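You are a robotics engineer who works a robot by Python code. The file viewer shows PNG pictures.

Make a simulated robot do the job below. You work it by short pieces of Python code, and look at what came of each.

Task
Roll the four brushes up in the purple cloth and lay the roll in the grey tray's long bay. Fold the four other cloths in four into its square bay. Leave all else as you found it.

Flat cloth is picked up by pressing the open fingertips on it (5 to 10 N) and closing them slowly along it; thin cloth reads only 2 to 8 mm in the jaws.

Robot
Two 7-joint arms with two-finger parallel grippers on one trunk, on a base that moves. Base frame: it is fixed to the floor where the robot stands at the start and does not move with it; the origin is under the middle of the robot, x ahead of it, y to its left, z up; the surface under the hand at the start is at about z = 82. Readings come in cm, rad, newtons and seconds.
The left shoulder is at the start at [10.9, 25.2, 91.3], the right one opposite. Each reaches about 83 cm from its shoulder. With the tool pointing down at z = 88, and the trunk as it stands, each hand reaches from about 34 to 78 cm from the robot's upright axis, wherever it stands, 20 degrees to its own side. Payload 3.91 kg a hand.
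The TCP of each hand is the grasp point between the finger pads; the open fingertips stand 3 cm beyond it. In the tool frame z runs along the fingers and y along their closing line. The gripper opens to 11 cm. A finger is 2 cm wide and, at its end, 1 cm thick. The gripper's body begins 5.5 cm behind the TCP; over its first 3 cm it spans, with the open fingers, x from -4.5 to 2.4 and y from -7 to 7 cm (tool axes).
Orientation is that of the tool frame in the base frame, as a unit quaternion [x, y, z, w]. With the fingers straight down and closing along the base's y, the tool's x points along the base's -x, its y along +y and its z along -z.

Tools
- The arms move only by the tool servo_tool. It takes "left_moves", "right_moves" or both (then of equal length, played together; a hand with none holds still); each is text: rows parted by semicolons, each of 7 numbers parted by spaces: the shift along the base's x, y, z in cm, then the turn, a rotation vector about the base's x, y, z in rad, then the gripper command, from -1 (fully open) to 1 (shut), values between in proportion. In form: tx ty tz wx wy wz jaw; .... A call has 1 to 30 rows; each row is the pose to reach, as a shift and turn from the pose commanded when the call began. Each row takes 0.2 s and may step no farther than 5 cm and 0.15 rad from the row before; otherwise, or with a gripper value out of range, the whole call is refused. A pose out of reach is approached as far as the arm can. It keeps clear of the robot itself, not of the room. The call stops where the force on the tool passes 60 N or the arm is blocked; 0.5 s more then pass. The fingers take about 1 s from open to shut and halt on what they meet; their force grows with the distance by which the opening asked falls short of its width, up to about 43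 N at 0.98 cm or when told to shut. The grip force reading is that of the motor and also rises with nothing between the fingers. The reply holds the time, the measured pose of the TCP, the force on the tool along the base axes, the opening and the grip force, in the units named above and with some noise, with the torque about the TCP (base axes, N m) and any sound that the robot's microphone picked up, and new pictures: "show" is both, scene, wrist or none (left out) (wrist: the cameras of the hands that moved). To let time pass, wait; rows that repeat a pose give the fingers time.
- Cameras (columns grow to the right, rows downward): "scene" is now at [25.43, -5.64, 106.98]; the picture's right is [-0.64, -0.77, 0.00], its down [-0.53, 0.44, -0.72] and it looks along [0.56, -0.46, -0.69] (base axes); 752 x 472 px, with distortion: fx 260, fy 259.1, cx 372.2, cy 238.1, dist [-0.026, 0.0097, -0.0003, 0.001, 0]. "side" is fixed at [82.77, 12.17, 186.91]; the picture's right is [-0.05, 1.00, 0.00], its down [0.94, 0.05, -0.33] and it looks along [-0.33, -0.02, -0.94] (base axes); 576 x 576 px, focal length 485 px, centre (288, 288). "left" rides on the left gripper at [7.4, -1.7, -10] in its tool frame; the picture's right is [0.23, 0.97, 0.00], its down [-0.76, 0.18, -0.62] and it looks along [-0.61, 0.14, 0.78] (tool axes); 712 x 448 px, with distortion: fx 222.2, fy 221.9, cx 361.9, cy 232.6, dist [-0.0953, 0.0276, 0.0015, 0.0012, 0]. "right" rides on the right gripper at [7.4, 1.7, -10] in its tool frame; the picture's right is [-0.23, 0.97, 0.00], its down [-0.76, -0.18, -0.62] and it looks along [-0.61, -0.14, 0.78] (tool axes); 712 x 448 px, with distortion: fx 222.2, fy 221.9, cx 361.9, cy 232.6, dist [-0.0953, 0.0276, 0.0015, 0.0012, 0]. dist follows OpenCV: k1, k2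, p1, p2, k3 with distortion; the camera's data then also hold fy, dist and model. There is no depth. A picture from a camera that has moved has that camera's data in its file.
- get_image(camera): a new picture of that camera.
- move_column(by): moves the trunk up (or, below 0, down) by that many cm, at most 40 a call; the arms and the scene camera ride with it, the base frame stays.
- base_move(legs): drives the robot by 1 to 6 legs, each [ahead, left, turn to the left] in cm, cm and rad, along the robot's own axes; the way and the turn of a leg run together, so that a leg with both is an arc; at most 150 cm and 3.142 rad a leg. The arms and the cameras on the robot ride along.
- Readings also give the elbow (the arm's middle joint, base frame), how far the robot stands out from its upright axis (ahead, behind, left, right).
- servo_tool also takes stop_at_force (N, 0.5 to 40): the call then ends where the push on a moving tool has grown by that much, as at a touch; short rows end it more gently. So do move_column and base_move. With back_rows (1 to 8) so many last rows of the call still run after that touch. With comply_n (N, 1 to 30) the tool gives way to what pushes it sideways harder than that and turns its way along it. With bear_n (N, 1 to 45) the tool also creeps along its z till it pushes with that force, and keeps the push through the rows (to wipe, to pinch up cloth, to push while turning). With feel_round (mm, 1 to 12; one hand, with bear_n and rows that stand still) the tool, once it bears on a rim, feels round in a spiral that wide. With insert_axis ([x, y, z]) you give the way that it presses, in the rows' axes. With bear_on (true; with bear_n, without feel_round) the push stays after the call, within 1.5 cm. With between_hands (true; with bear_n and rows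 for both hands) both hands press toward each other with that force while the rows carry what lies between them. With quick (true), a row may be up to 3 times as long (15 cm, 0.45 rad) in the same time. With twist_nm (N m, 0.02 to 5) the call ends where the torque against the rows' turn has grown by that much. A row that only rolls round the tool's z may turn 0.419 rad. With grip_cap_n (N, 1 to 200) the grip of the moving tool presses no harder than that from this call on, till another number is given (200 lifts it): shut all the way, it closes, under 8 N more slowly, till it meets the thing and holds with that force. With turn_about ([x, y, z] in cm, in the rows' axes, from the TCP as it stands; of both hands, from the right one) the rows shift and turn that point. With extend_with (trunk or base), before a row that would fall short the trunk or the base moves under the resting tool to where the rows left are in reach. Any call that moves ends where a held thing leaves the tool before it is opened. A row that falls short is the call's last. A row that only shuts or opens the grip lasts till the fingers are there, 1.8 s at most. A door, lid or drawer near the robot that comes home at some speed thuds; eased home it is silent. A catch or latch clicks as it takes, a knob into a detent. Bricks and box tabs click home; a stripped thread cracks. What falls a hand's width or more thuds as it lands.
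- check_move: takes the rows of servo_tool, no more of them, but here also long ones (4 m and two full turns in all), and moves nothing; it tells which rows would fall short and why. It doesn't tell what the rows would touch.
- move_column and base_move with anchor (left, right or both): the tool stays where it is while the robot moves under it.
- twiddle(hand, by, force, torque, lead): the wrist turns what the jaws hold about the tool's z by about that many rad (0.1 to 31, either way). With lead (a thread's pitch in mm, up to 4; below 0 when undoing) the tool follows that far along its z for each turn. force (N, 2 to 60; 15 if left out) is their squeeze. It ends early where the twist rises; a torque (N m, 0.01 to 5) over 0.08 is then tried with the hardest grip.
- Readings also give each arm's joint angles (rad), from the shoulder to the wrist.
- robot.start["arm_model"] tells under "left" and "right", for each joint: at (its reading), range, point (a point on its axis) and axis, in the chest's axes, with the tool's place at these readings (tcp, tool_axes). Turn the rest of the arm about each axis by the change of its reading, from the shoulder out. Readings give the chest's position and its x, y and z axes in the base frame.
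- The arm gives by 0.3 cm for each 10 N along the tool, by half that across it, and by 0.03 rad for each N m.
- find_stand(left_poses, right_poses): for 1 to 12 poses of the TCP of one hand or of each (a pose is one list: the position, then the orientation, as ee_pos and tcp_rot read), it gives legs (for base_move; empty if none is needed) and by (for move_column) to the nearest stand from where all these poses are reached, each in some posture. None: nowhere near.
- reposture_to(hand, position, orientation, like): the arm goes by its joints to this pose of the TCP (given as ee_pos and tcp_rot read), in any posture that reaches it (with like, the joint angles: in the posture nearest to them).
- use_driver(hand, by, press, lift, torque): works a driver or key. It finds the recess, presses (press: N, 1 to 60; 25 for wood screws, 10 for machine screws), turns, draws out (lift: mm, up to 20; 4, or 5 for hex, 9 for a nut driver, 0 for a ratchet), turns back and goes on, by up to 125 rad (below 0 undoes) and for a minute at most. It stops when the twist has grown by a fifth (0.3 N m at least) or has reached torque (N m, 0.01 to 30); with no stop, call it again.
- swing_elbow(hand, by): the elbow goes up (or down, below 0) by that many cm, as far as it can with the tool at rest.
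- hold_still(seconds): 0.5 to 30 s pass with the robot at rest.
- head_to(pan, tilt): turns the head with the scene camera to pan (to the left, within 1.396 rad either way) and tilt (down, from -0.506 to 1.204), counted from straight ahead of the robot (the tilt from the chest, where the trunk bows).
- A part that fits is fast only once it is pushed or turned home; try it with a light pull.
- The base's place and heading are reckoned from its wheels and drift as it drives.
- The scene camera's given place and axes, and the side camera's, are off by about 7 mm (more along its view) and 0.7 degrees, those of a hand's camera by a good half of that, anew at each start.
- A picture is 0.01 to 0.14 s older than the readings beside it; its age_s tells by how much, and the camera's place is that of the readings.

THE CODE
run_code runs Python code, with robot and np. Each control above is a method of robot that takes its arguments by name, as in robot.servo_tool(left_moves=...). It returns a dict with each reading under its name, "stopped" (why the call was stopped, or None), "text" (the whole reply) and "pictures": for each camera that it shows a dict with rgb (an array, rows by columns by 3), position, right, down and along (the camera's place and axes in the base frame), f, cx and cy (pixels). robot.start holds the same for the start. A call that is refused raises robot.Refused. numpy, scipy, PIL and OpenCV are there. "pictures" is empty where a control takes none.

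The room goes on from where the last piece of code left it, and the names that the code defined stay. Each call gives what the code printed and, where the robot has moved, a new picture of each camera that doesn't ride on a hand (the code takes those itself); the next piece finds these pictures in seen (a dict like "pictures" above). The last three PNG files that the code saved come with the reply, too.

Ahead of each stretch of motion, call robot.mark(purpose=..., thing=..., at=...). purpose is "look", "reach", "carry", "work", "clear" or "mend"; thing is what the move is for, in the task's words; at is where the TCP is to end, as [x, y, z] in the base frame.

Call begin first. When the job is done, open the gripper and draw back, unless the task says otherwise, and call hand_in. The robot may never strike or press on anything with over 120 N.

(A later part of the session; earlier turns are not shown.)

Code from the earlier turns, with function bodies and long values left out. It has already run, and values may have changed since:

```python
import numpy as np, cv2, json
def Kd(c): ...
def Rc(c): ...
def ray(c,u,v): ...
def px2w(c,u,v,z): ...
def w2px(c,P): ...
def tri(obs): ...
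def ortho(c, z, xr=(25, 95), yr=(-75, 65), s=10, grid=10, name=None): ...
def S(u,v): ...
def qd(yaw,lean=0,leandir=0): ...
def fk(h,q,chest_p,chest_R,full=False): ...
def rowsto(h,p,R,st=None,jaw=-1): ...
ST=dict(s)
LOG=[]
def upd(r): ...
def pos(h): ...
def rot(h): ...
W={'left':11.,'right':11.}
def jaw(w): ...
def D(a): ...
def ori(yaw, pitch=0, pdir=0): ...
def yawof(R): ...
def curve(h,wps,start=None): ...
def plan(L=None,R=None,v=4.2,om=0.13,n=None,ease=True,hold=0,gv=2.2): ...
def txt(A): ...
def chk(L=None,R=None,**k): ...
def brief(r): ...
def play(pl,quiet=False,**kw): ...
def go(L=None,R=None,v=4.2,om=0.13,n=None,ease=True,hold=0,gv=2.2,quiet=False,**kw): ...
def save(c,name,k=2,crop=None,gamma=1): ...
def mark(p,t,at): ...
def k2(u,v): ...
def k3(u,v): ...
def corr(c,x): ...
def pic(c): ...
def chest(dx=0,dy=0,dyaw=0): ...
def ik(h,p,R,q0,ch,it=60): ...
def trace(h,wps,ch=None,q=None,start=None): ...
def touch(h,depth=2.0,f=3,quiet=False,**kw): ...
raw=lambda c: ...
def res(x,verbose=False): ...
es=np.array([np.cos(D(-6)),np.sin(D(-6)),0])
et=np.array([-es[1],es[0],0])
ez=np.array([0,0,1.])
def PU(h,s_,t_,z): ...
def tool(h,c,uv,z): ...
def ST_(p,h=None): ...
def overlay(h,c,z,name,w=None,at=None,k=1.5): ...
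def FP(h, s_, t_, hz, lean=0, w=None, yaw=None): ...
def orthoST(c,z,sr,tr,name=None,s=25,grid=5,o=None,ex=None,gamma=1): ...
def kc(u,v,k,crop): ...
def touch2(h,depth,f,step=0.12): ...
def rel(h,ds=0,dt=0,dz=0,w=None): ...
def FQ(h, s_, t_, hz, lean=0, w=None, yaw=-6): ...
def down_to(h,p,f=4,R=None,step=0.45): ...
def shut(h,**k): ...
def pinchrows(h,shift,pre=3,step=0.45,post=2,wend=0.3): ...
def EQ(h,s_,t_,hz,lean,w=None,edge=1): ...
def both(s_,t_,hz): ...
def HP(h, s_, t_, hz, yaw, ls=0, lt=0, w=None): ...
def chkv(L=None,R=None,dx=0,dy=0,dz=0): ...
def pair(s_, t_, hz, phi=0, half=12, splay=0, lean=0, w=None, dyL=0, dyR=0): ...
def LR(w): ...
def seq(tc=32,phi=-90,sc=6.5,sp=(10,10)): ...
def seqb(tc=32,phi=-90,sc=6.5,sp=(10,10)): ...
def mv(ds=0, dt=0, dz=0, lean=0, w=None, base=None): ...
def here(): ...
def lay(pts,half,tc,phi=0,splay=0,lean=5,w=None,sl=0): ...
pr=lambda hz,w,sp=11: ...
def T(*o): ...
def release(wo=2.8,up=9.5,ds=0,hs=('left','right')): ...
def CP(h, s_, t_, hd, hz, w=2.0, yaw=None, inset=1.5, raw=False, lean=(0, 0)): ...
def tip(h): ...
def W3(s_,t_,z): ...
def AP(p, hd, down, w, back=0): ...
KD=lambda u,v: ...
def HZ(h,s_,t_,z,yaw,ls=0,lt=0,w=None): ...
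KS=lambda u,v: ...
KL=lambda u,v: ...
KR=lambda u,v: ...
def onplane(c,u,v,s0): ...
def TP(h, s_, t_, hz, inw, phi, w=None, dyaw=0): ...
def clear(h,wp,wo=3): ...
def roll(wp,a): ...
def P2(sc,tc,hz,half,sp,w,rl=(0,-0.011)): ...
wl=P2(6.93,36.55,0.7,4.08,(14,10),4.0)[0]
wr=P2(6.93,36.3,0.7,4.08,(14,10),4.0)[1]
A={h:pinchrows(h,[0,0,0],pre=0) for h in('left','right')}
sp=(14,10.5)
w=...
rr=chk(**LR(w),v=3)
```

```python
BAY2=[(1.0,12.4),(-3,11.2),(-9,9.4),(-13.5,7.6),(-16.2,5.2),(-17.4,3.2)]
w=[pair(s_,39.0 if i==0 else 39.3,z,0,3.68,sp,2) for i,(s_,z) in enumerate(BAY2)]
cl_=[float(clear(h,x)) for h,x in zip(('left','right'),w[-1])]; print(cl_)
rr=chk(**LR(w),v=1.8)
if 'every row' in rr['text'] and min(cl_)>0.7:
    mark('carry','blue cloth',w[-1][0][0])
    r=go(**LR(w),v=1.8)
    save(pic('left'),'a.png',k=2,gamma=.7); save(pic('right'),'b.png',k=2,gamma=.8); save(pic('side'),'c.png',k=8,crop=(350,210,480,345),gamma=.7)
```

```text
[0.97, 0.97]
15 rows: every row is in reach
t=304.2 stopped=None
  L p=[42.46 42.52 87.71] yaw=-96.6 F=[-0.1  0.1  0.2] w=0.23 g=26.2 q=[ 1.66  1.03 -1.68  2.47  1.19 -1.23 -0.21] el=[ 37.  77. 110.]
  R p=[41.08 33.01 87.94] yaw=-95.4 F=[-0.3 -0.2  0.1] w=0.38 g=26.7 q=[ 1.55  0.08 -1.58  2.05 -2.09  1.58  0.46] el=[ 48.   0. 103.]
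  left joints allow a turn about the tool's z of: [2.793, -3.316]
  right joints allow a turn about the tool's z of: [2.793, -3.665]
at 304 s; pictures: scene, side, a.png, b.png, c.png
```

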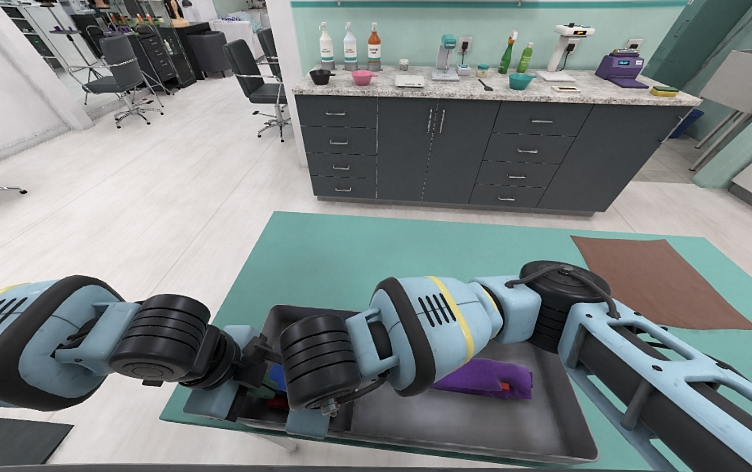

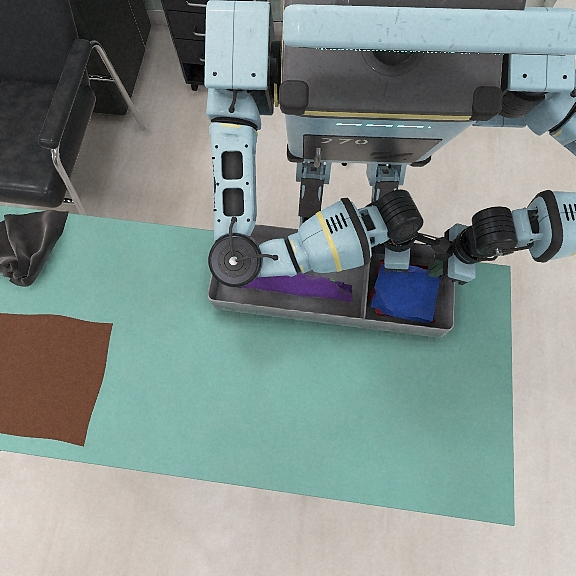

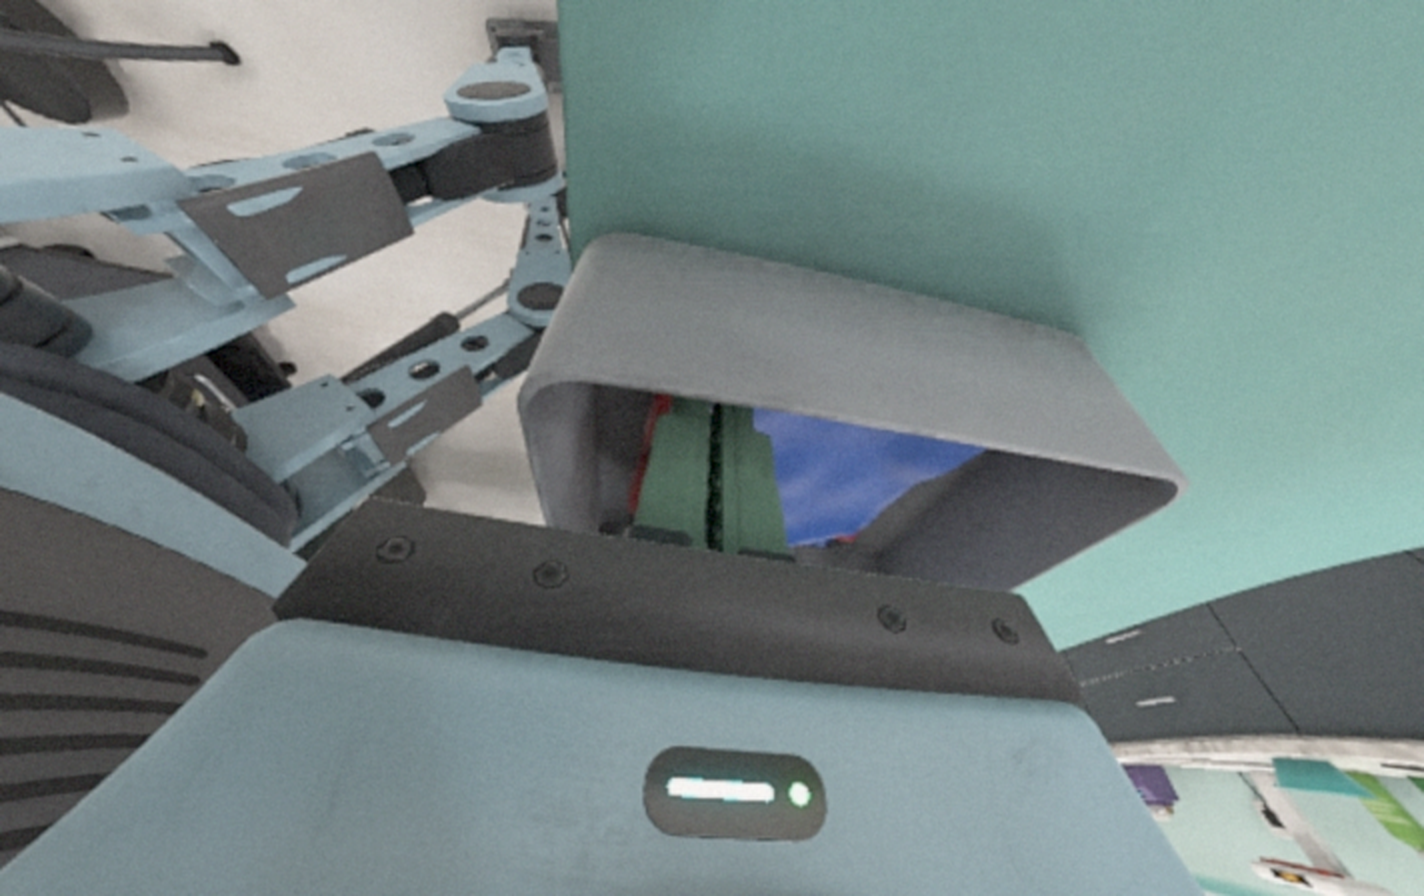

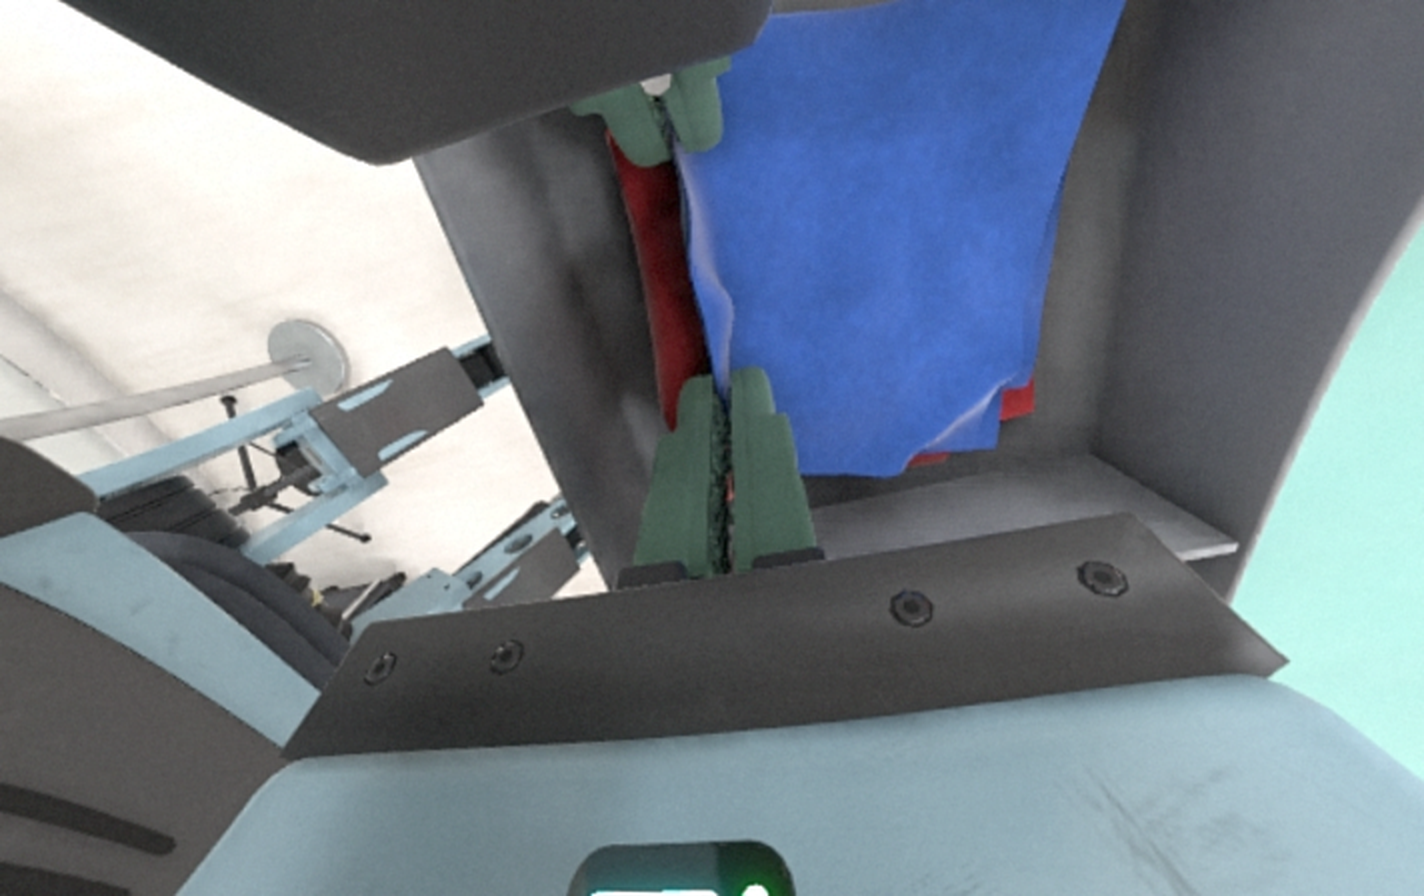

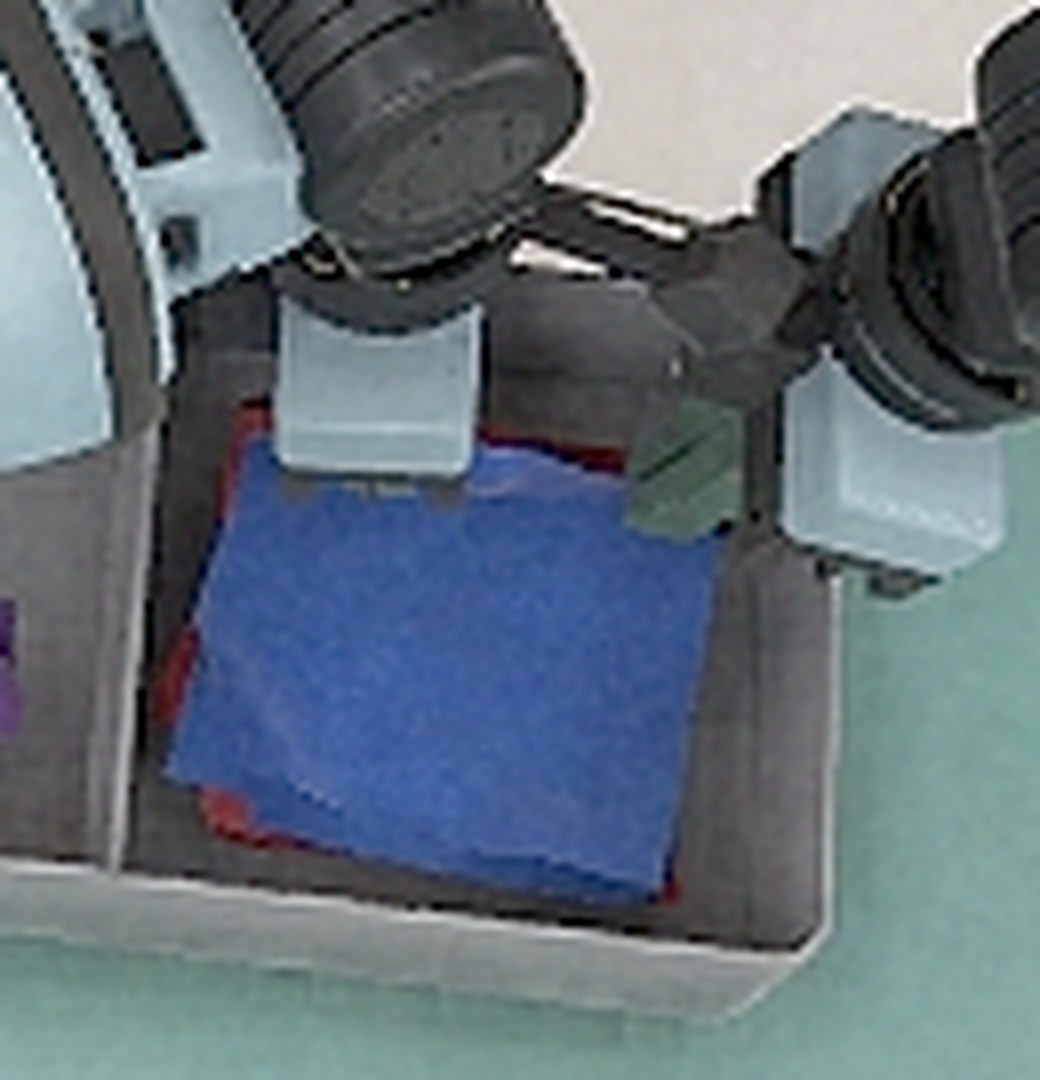

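```python
mark('clear','blue cloth',pos('left')+[3,0,9])
r=release(ds=3,up=9)
cd=pic('side')
save(pic('left'),'a.png',k=3,crop=(230,60,530,280),gamma=.7); save(pic('right'),'b.png',k=3,crop=(230,10,530,260),gamma=.8); orthoST(cd,82.0,(-28,2),(-70,-35),'c.png',s=30,gamma=.55)
```

```text
t=306.2 stopped=None
  L p=[45.45 42.3  96.73] yaw=-96.4 F=[ 0.   0.2 -0.1] w=2.81 g=0.0 q=[ 1.85  1.01 -1.5   2.44  1.53 -1.36 -0.26] el=[ 38.  77. 115.]
  R p=[44.07 32.69 97.  ] yaw=-95.5 F=[-0.6  0.  -0.3] w=2.77 g=0.0 q=[ 1.69  0.07 -1.38  2.04 -1.88  1.7   0.42] el=[ 50.   0. 108.]
  left joints allow a turn about the tool's z of: [2.618, -3.142]
  right joints allow a turn about the tool's z of: [2.618, -3.491]
at 306 s; pictures: scene, side, a.png, b.png, c.png
```

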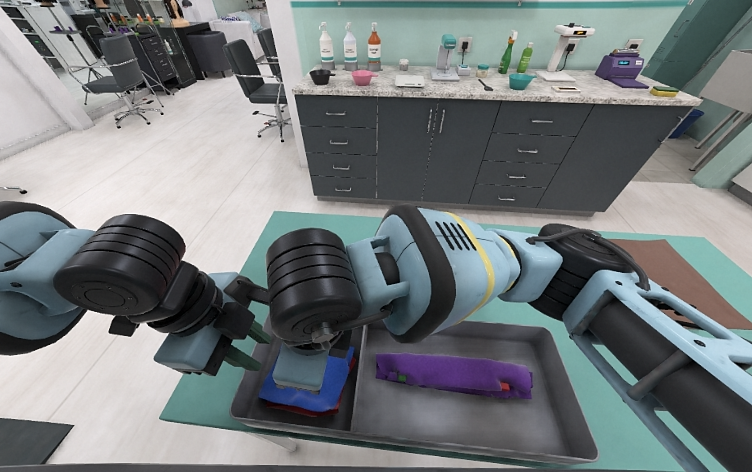

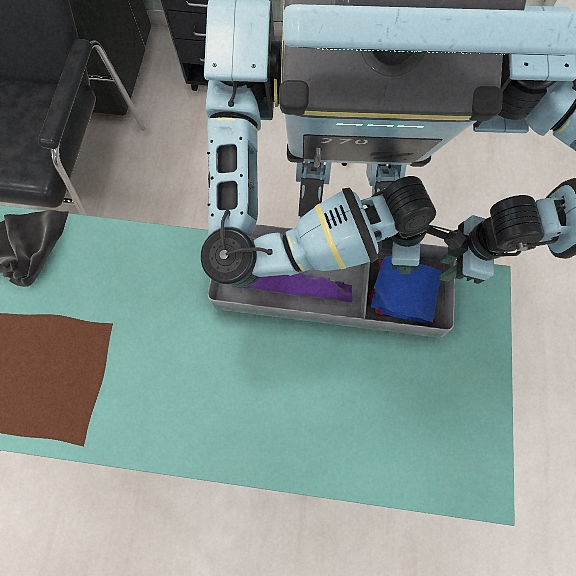

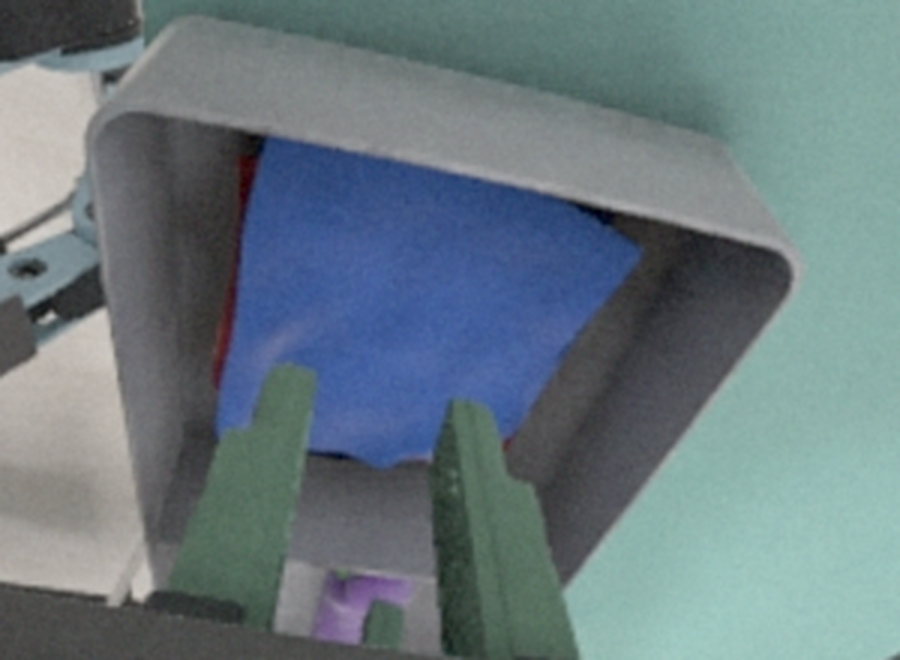

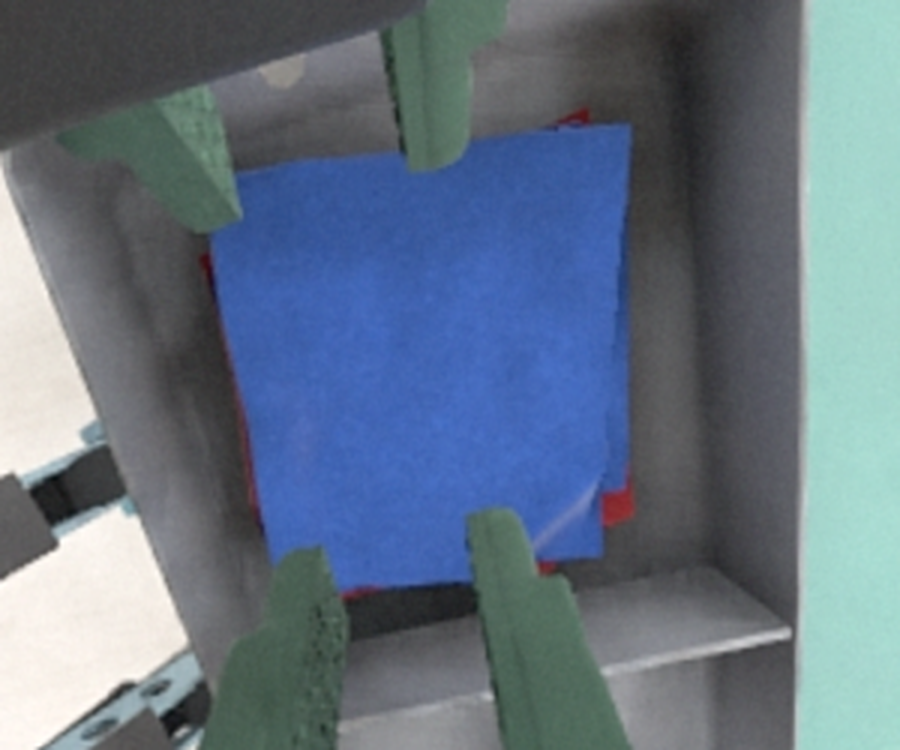

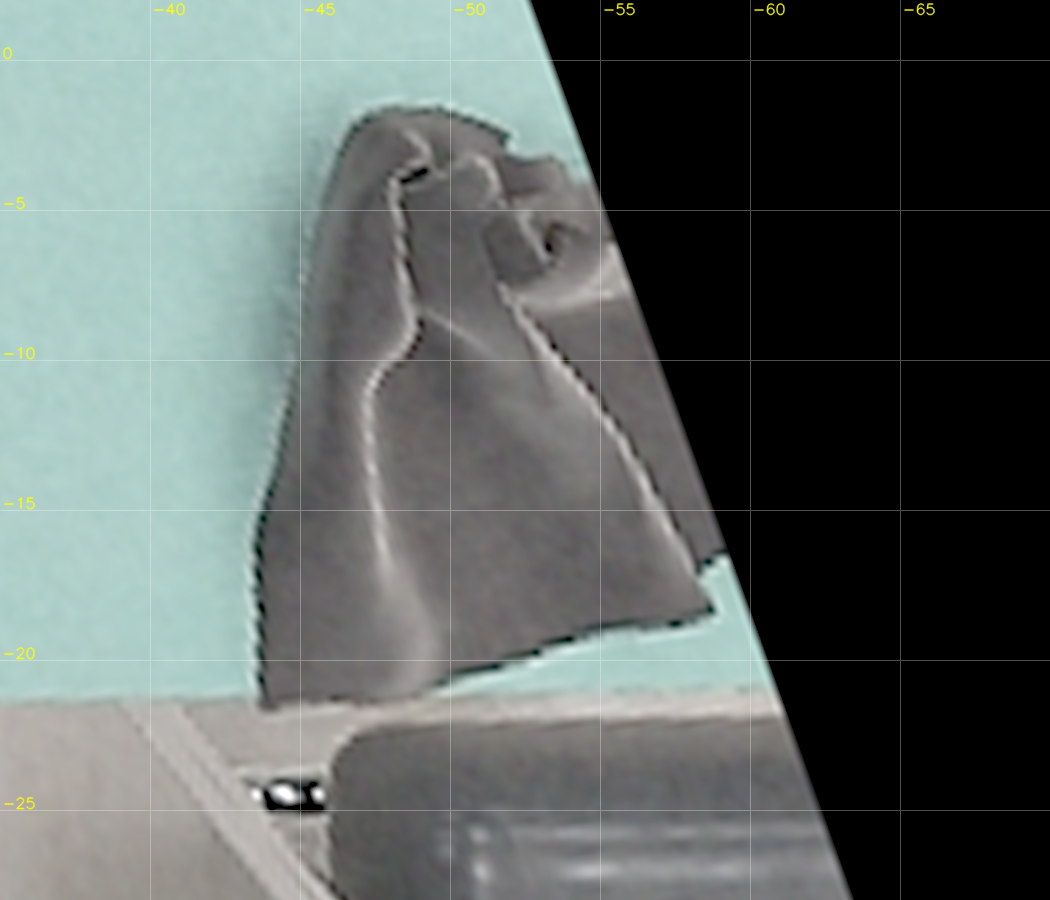

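```python
wr=CP('right',-22.1,-43.7,-43,3.5,yaw=-139,inset=1.7)
R_=[HP('right',-8,18,14,-105,0,5,2.4),HP('right',-6.5,-8,13,-120,0,0,2.0),HP('right',-14,-32,10,-133,0,0,2.0),wr]
trace('right',[(p,R) for p,R,w in R_])
rr=chk(R=R_)
if 'every row' in rr['text']:
    mark('reach','black cloth',wr[0])
    r=go(R=R_)
    c=pic('right'); save(c,'a.png',k=2,gamma=.7); orthoST(c,82.0,(-28,-3),(-66,-36),'b.png',s=32,gamma=.6)
    print(ST_(pos('right')))
```

```text
r [48.82 14.77 98.79] yaw -105 q [ 1.68  0.6  -1.23  2.24 -1.67  1.77  0.28] el [ 46. -17. 109.] err 0.0/0.0
r [ 47.63 -10.99  97.8 ] yaw -120 q [ 1.55  1.42 -1.12  2.31 -1.6   1.63 -0.17] el [ 26. -33. 115.] err 0.0/0.0
r [ 37.66 -34.07  94.8 ] yaw -133 q [ 1.46  2.02 -1.35  2.02 -1.48  1.25 -0.8 ] el [  8. -32. 123.] err 0.0/0.0
r [ 30.15 -46.9   88.3 ] yaw -139 q [ 1.48  2.01 -1.65  1.59 -1.34  1.04 -1.21] el [  8. -32. 122.] err 0.0/0.0
22 rows: every row is in reach
t=311.1 stopped=None
  L p=[45.45 42.3  96.74] yaw=-96.4 F=[0.1 0.  0. ] w=2.81 g=0.1 q=[ 1.87  1.01 -1.52  2.44  1.53 -1.35 -0.26] el=[ 38.  77. 115.]
  R p=[ 30.14 -46.91  88.28] yaw=-139.0 F=[ 0.   0.2 -0.1] w=2.09 g=0.0 q=[ 1.56  2.02 -1.69  1.59 -1.37  1.07 -1.21] el=[  7. -32. 121.]
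  right joints allow a turn about the tool's z of: [4.189, -1.745]
[-20.48 -45.8   88.28]
at 311 s; pictures: scene, side, a.png, b.png
```

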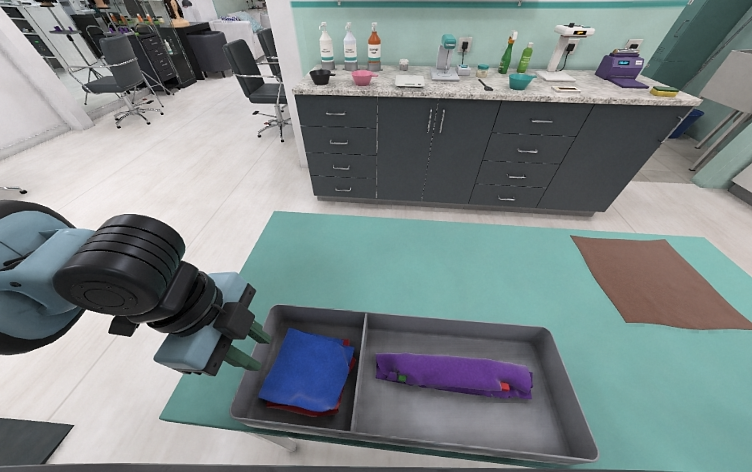

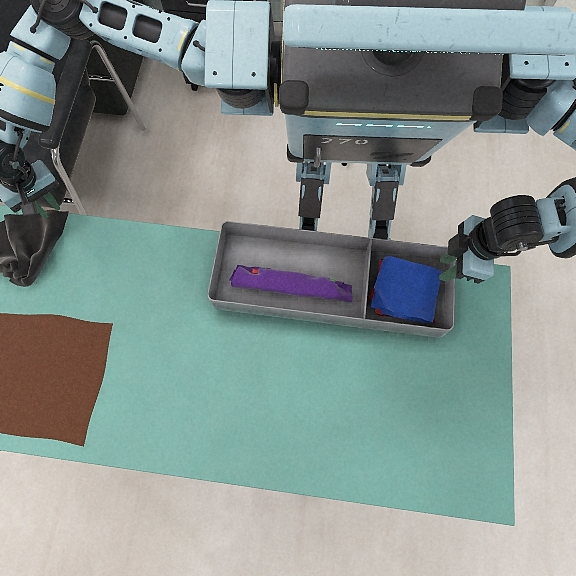

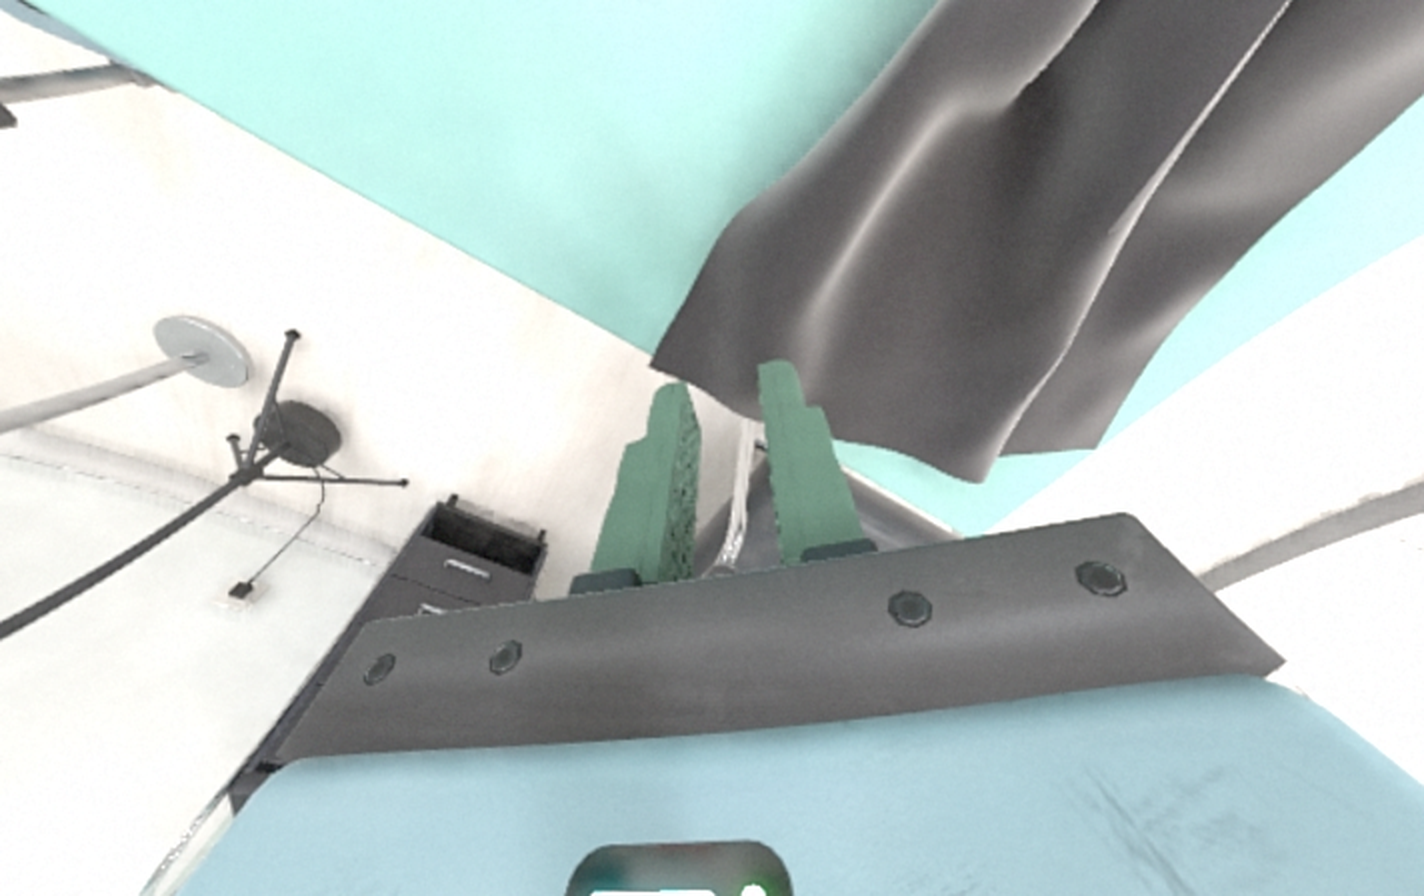

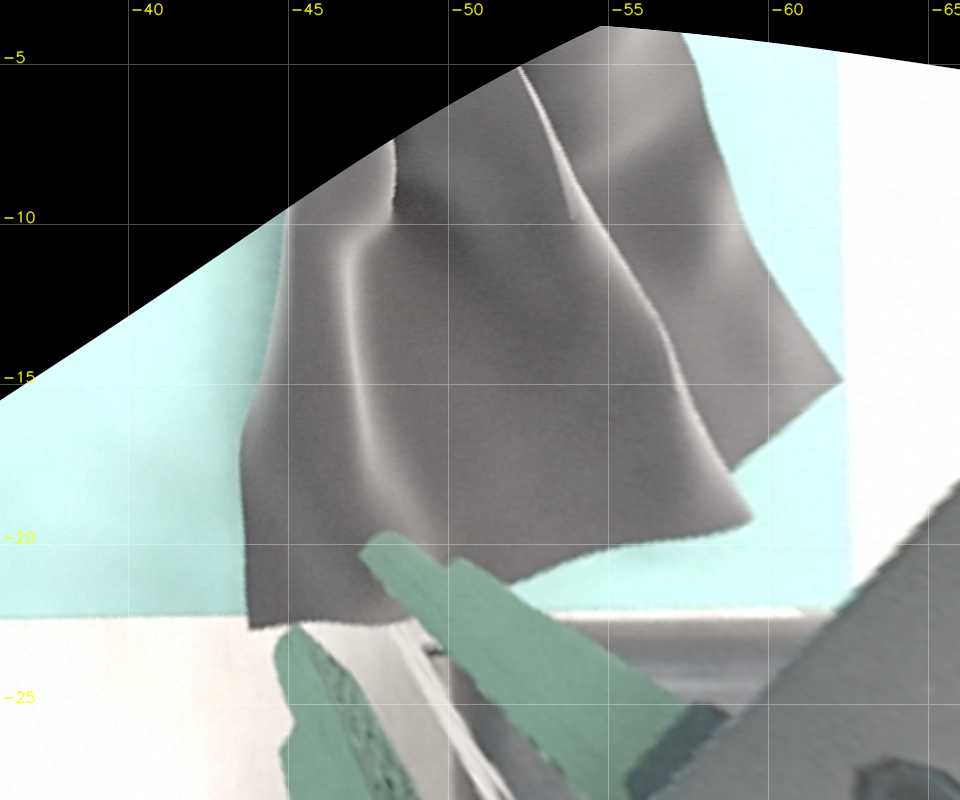

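```python
wr=CP('right',-22.65,-43.75,-40,0.55,w=2.0,yaw=-139,inset=1.6,raw=True)
mark('reach','black cloth',wr[0])
go(R=[wr],v=1.8,quiet=True)
mark('work','black cloth',wr[0])
r=play({'right':pinchrows('right',[0,0,0])},bear_n=7)
c=pic('right'); save(c,'a.png',k=3,crop=(200,60,520,320),gamma=.7)
```

```text
t=315.1 stopped=None
  L p=[45.44 42.34 96.73] yaw=-96.5 F=[ 0.3 -0.1  0.3] w=2.81 g=0.0 q=[ 1.87  1.01 -1.52  2.44  1.53 -1.34 -0.26] el=[ 38.  77. 115.]
  R p=[ 30.04 -46.47  85.18] yaw=-136.2 F=[-0.8  0.   7.2] w=0.00 g=14.2 q=[ 1.58  1.98 -1.79  1.57 -1.39  0.99 -1.24] el=[  8. -32. 120.]
  left_mean force: [0.23, -0.08, 0.1]
  right_mean force: [-0.85, 0.18, 6.12]
  right joints allow a turn about the tool's z of: [4.363, -1.745]
at 315 s; pictures: scene, side, a.png
```

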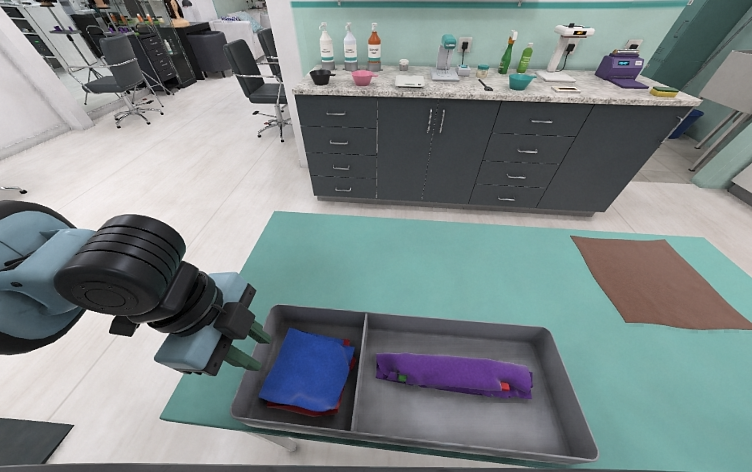

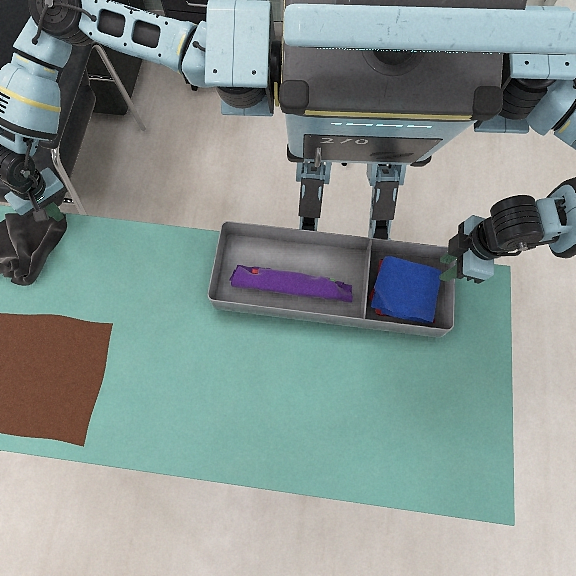

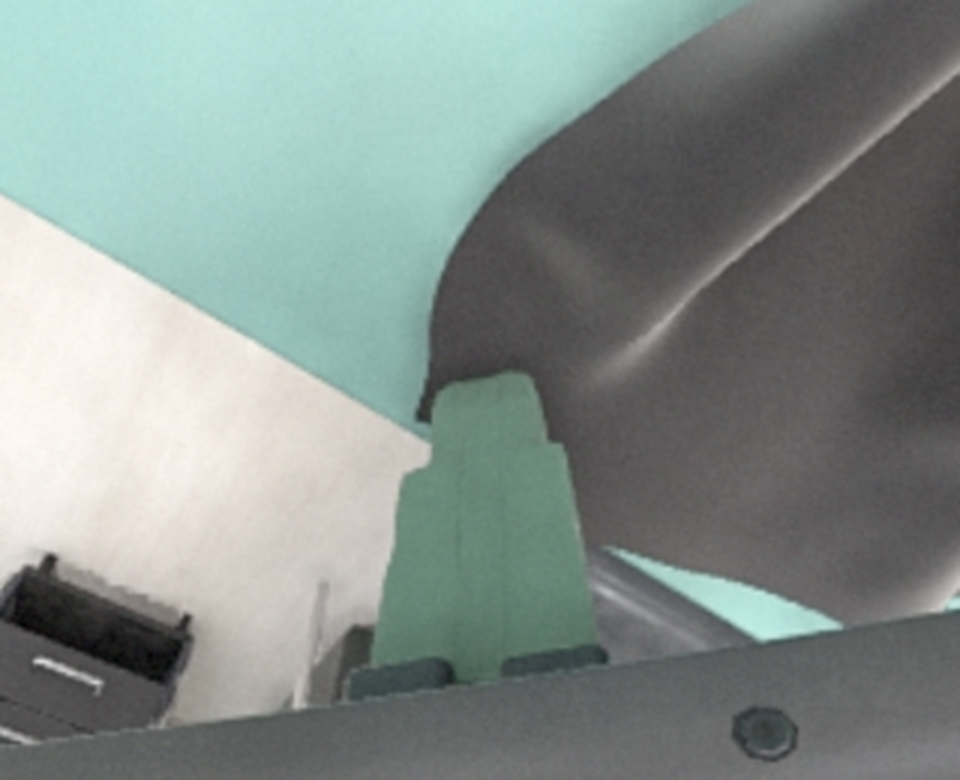

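```python
mark('mend','black cloth',pos('right')+[0,0,2])
u=np.cos(D(-40))*es+np.sin(D(-40))*et
go(R=[(pos('right')+[0,0,1.0],None,0),(pos('right')+[0,0,1.8]+1.2*u,None,2.6)],v=1.5,gv=1.5,quiet=True)
c=pic('right'); save(c,'a.png',k=3,crop=(200,60,520,320),gamma=.7); orthoST(c,82.0,(-26,-10),(-56,-38),'b.png',s=50,gamma=.6,grid=2)
print(ST_(tip('right')),ST['right_torque'],ST['right_wrist_force'],rot('right').apply([0,1,0]).round(4).tolist())
```

```text
[-19.68 -46.12  83.68] [-0.03, -0.06, -0.01] [-0.5, 0.3, -0.1] [0.6921, -0.7218, -0.0019]
at 316 s; pictures: scene, side, a.png, b.png
```

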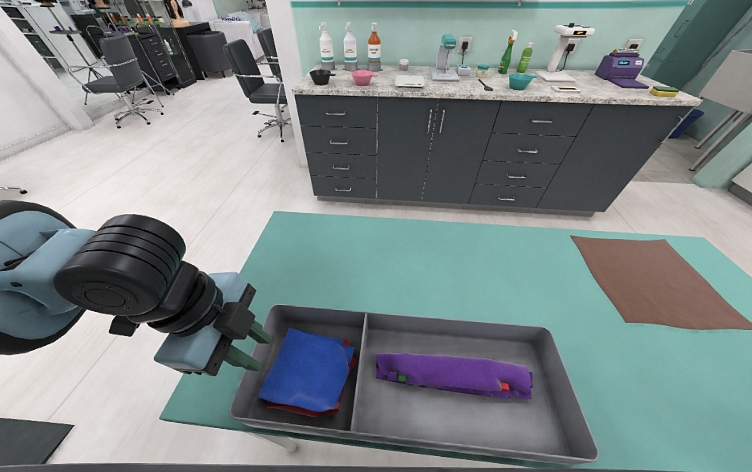

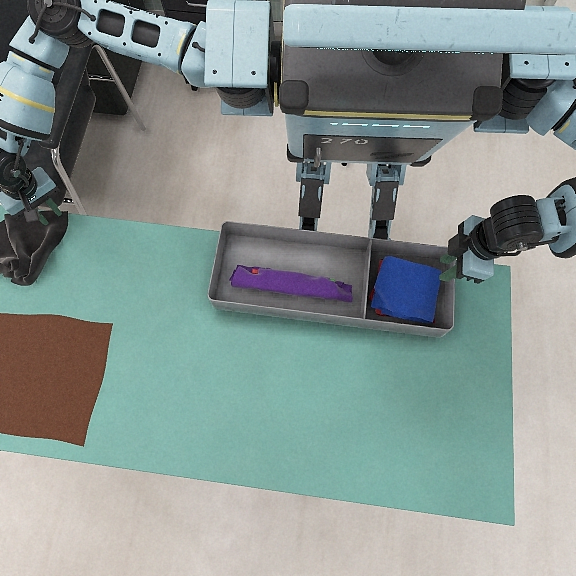

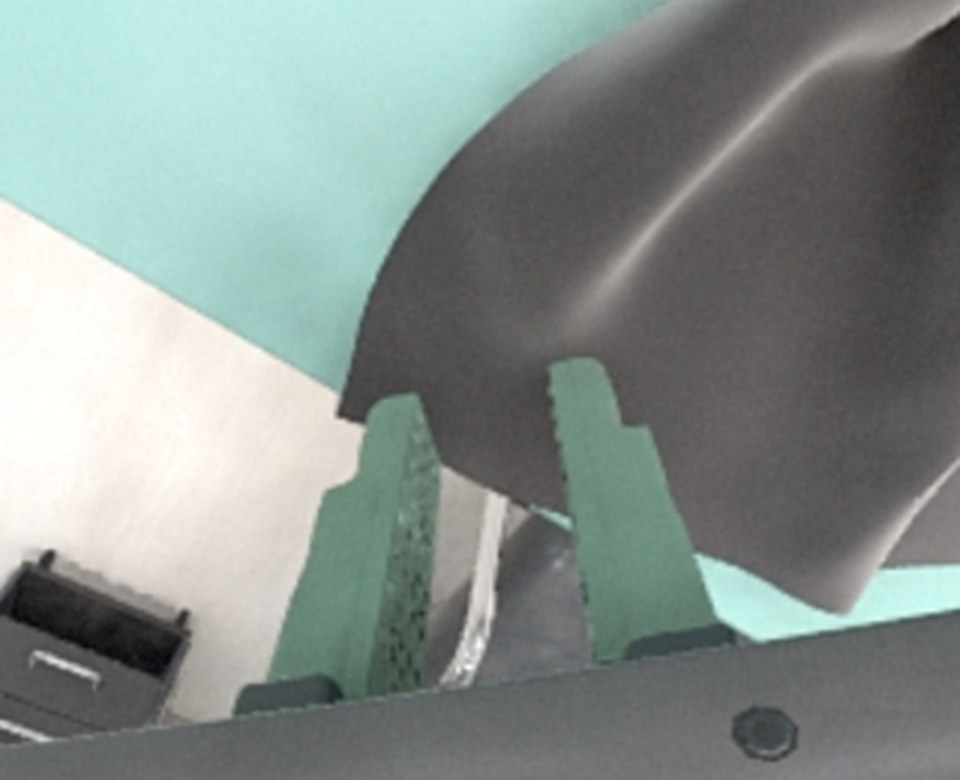

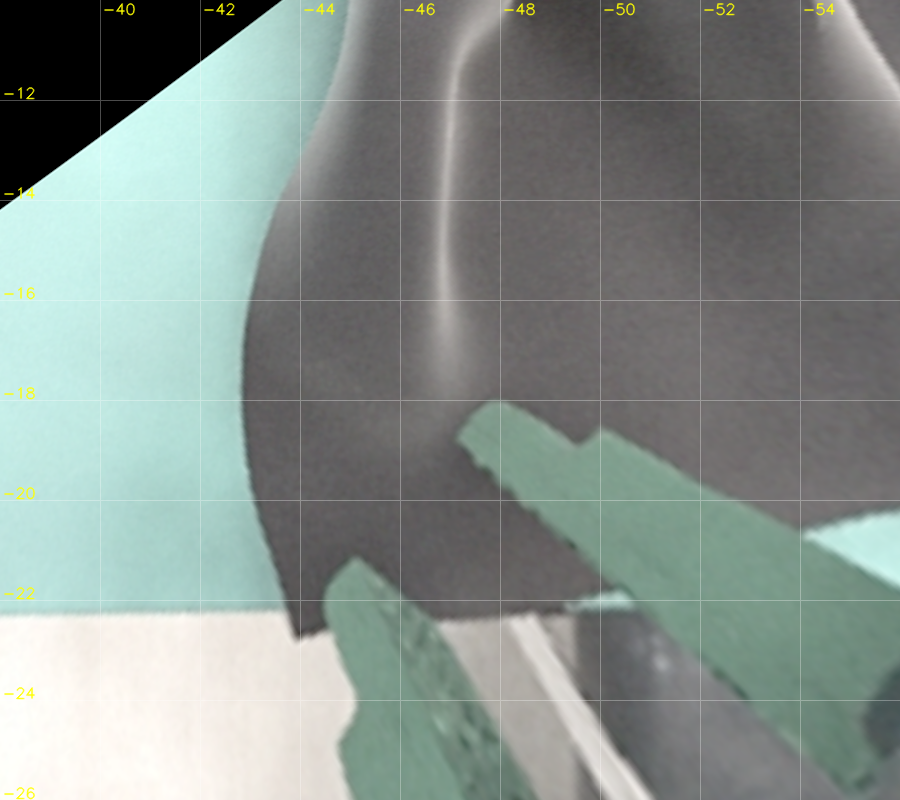

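```python
def balance(h,T0):
    F=np.array(ST[h+'_wrist_force']); Tt=np.array(ST[h+'_torque'])-T0-np.cross(rot(h).apply([0,0,.03]),F)
    y=rot(h).apply([0,1,0]); ax=np.cross(y,ez); ax/=np.linalg.norm(ax)
    off=100*(Tt@ax)/max(F[2],2)   # load centre along +y
    return off,ax
def pinch(hs,f=8,gain=0.0045):
    T0={h:np.array(ST[h+'_torque']) for h in hs}
    play({h:np.array([rel(h)]*3) for h in hs},bear_n=f,quiet=True)
    A={}
    for h in hs:
        off,ax=balance(h,T0[h]); a=np.clip(gain*off/(W[h]/2+.5)*2.5,-.016,.016); print(h,'F',ST[h+'_wrist_force'],'load centre',round(off,2),'roll',round(a,4))
        A[h]=pinchrows(h,[0,0,0],pre=1); A[h][:,3:6]=a*ax
    return play(A,bear_n=f)
print(np.cross([0,1,0],ez))
wr=CP('right',-22.75,-43.9,-38,0.7,w=3.0,yaw=-139,inset=1.7,raw=True)
mark('mend','black cloth',wr[0])
go(R=[wr],v=1.5,quiet=True)
r=pinch(['right'])
c=pic('right'); save(c,'a.png',k=3,crop=(200,60,520,320),gamma=.7)
```

```text
[1. 0. 0.]
right F [-0.3, -0.3, 10.0] load centre -1.63 roll -0.0092
t=329.8 stopped=None
  L p=[45.42 42.35 96.74] yaw=-96.5 F=[0.1 0.2 0.1] w=2.81 g=0.1 q=[ 1.87  1.01 -1.52  2.44  1.53 -1.34 -0.26] el=[ 38.  77. 115.]
  R p=[ 30.38 -47.    85.19] yaw=-134.0 F=[-0.5  0.5  6.9] w=0.00 g=2.1 q=[ 1.55  1.96 -1.77  1.54 -1.36  1.   -1.29] el=[  9. -32. 121.]
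  left_mean force: [0.0, 0.11, 0.09]
  right_mean force: [-0.67, 0.3, 8.02]
  right joints allow a turn about the tool's z of: [4.363, -1.571]
at 330 s; pictures: scene, side, a.png
```

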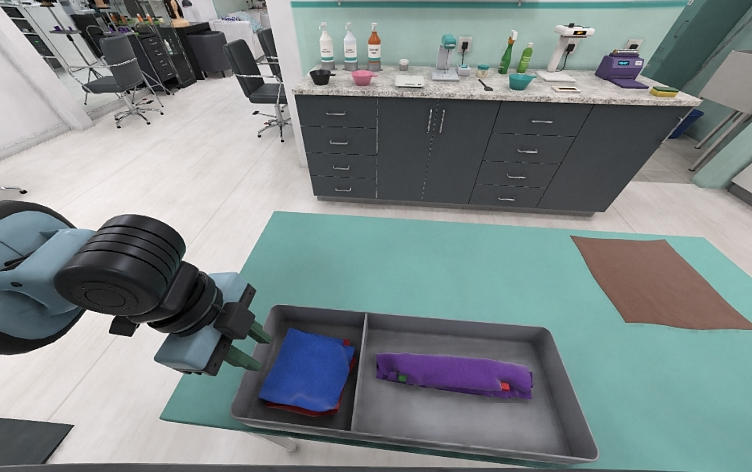

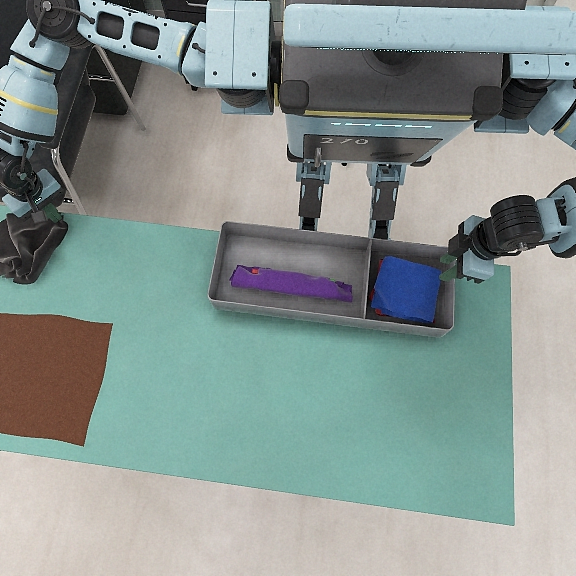

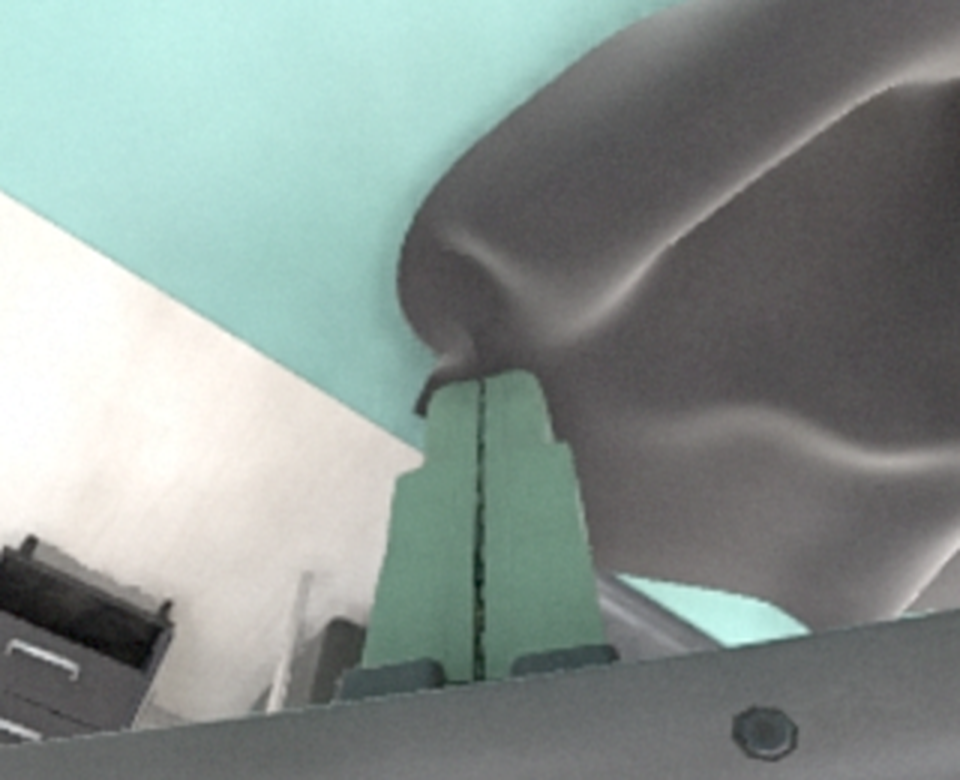

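```python
r=robot.get_image(camera='right'); print(r['text'][:900])
c=pic('right'); save(c,'a.png',k=7,crop=(300,130,440,240),gamma=.6); orthoST(c,82.0,(-26,-10),(-56,-38),'b.png',s=50,gamma=.6,grid=2)
print(ST['right_torque'],rot('right').apply([0,1,0]).round(4).tolist(),rot('right').apply([1,0,0]).round(4).tolist())
print(LOG[-2][:600])
```

```text
taken
[-0.02, -0.01, 0.0] [0.7194, -0.6946, -0.0086] [0.6946, 0.7194, -0.005]
time: 317.8
left_ee_pos: [45.42, 42.38, 96.75]
left_tcp_rot: [0.739, 0.662, -0.081, 0.093]
left_wrist_force: [0.0, 0.1, 0.2]
left_mean force: [0.05, -0.06, 0.06]
left_torque: [0.01, 0.01, -0.01]
left_grip_width: 2.81
left_grasp_force: 0.1
left_joint angles: [1.866, 1.014, -1.52, 2.445, 1.531, -1.344, -0.257]
left_elbow: [38.0, 76.89, 114.89]
right_ee_pos: [30.37, -47.0, 85.18]
right_tcp_rot: [0.921, 0.39, -0.001, 0.001]
right_wrist_force: [-0.3, -0.3, 10.0]
right_mean force: [-0.26, -0.04, 2.75]
right_torque: [0.12, 0.09, 0.0]
right_grip_width: 2.96
right_grasp_force: 0.1
right_joint angles: [
at 330 s; pictures: a.png, b.png
```

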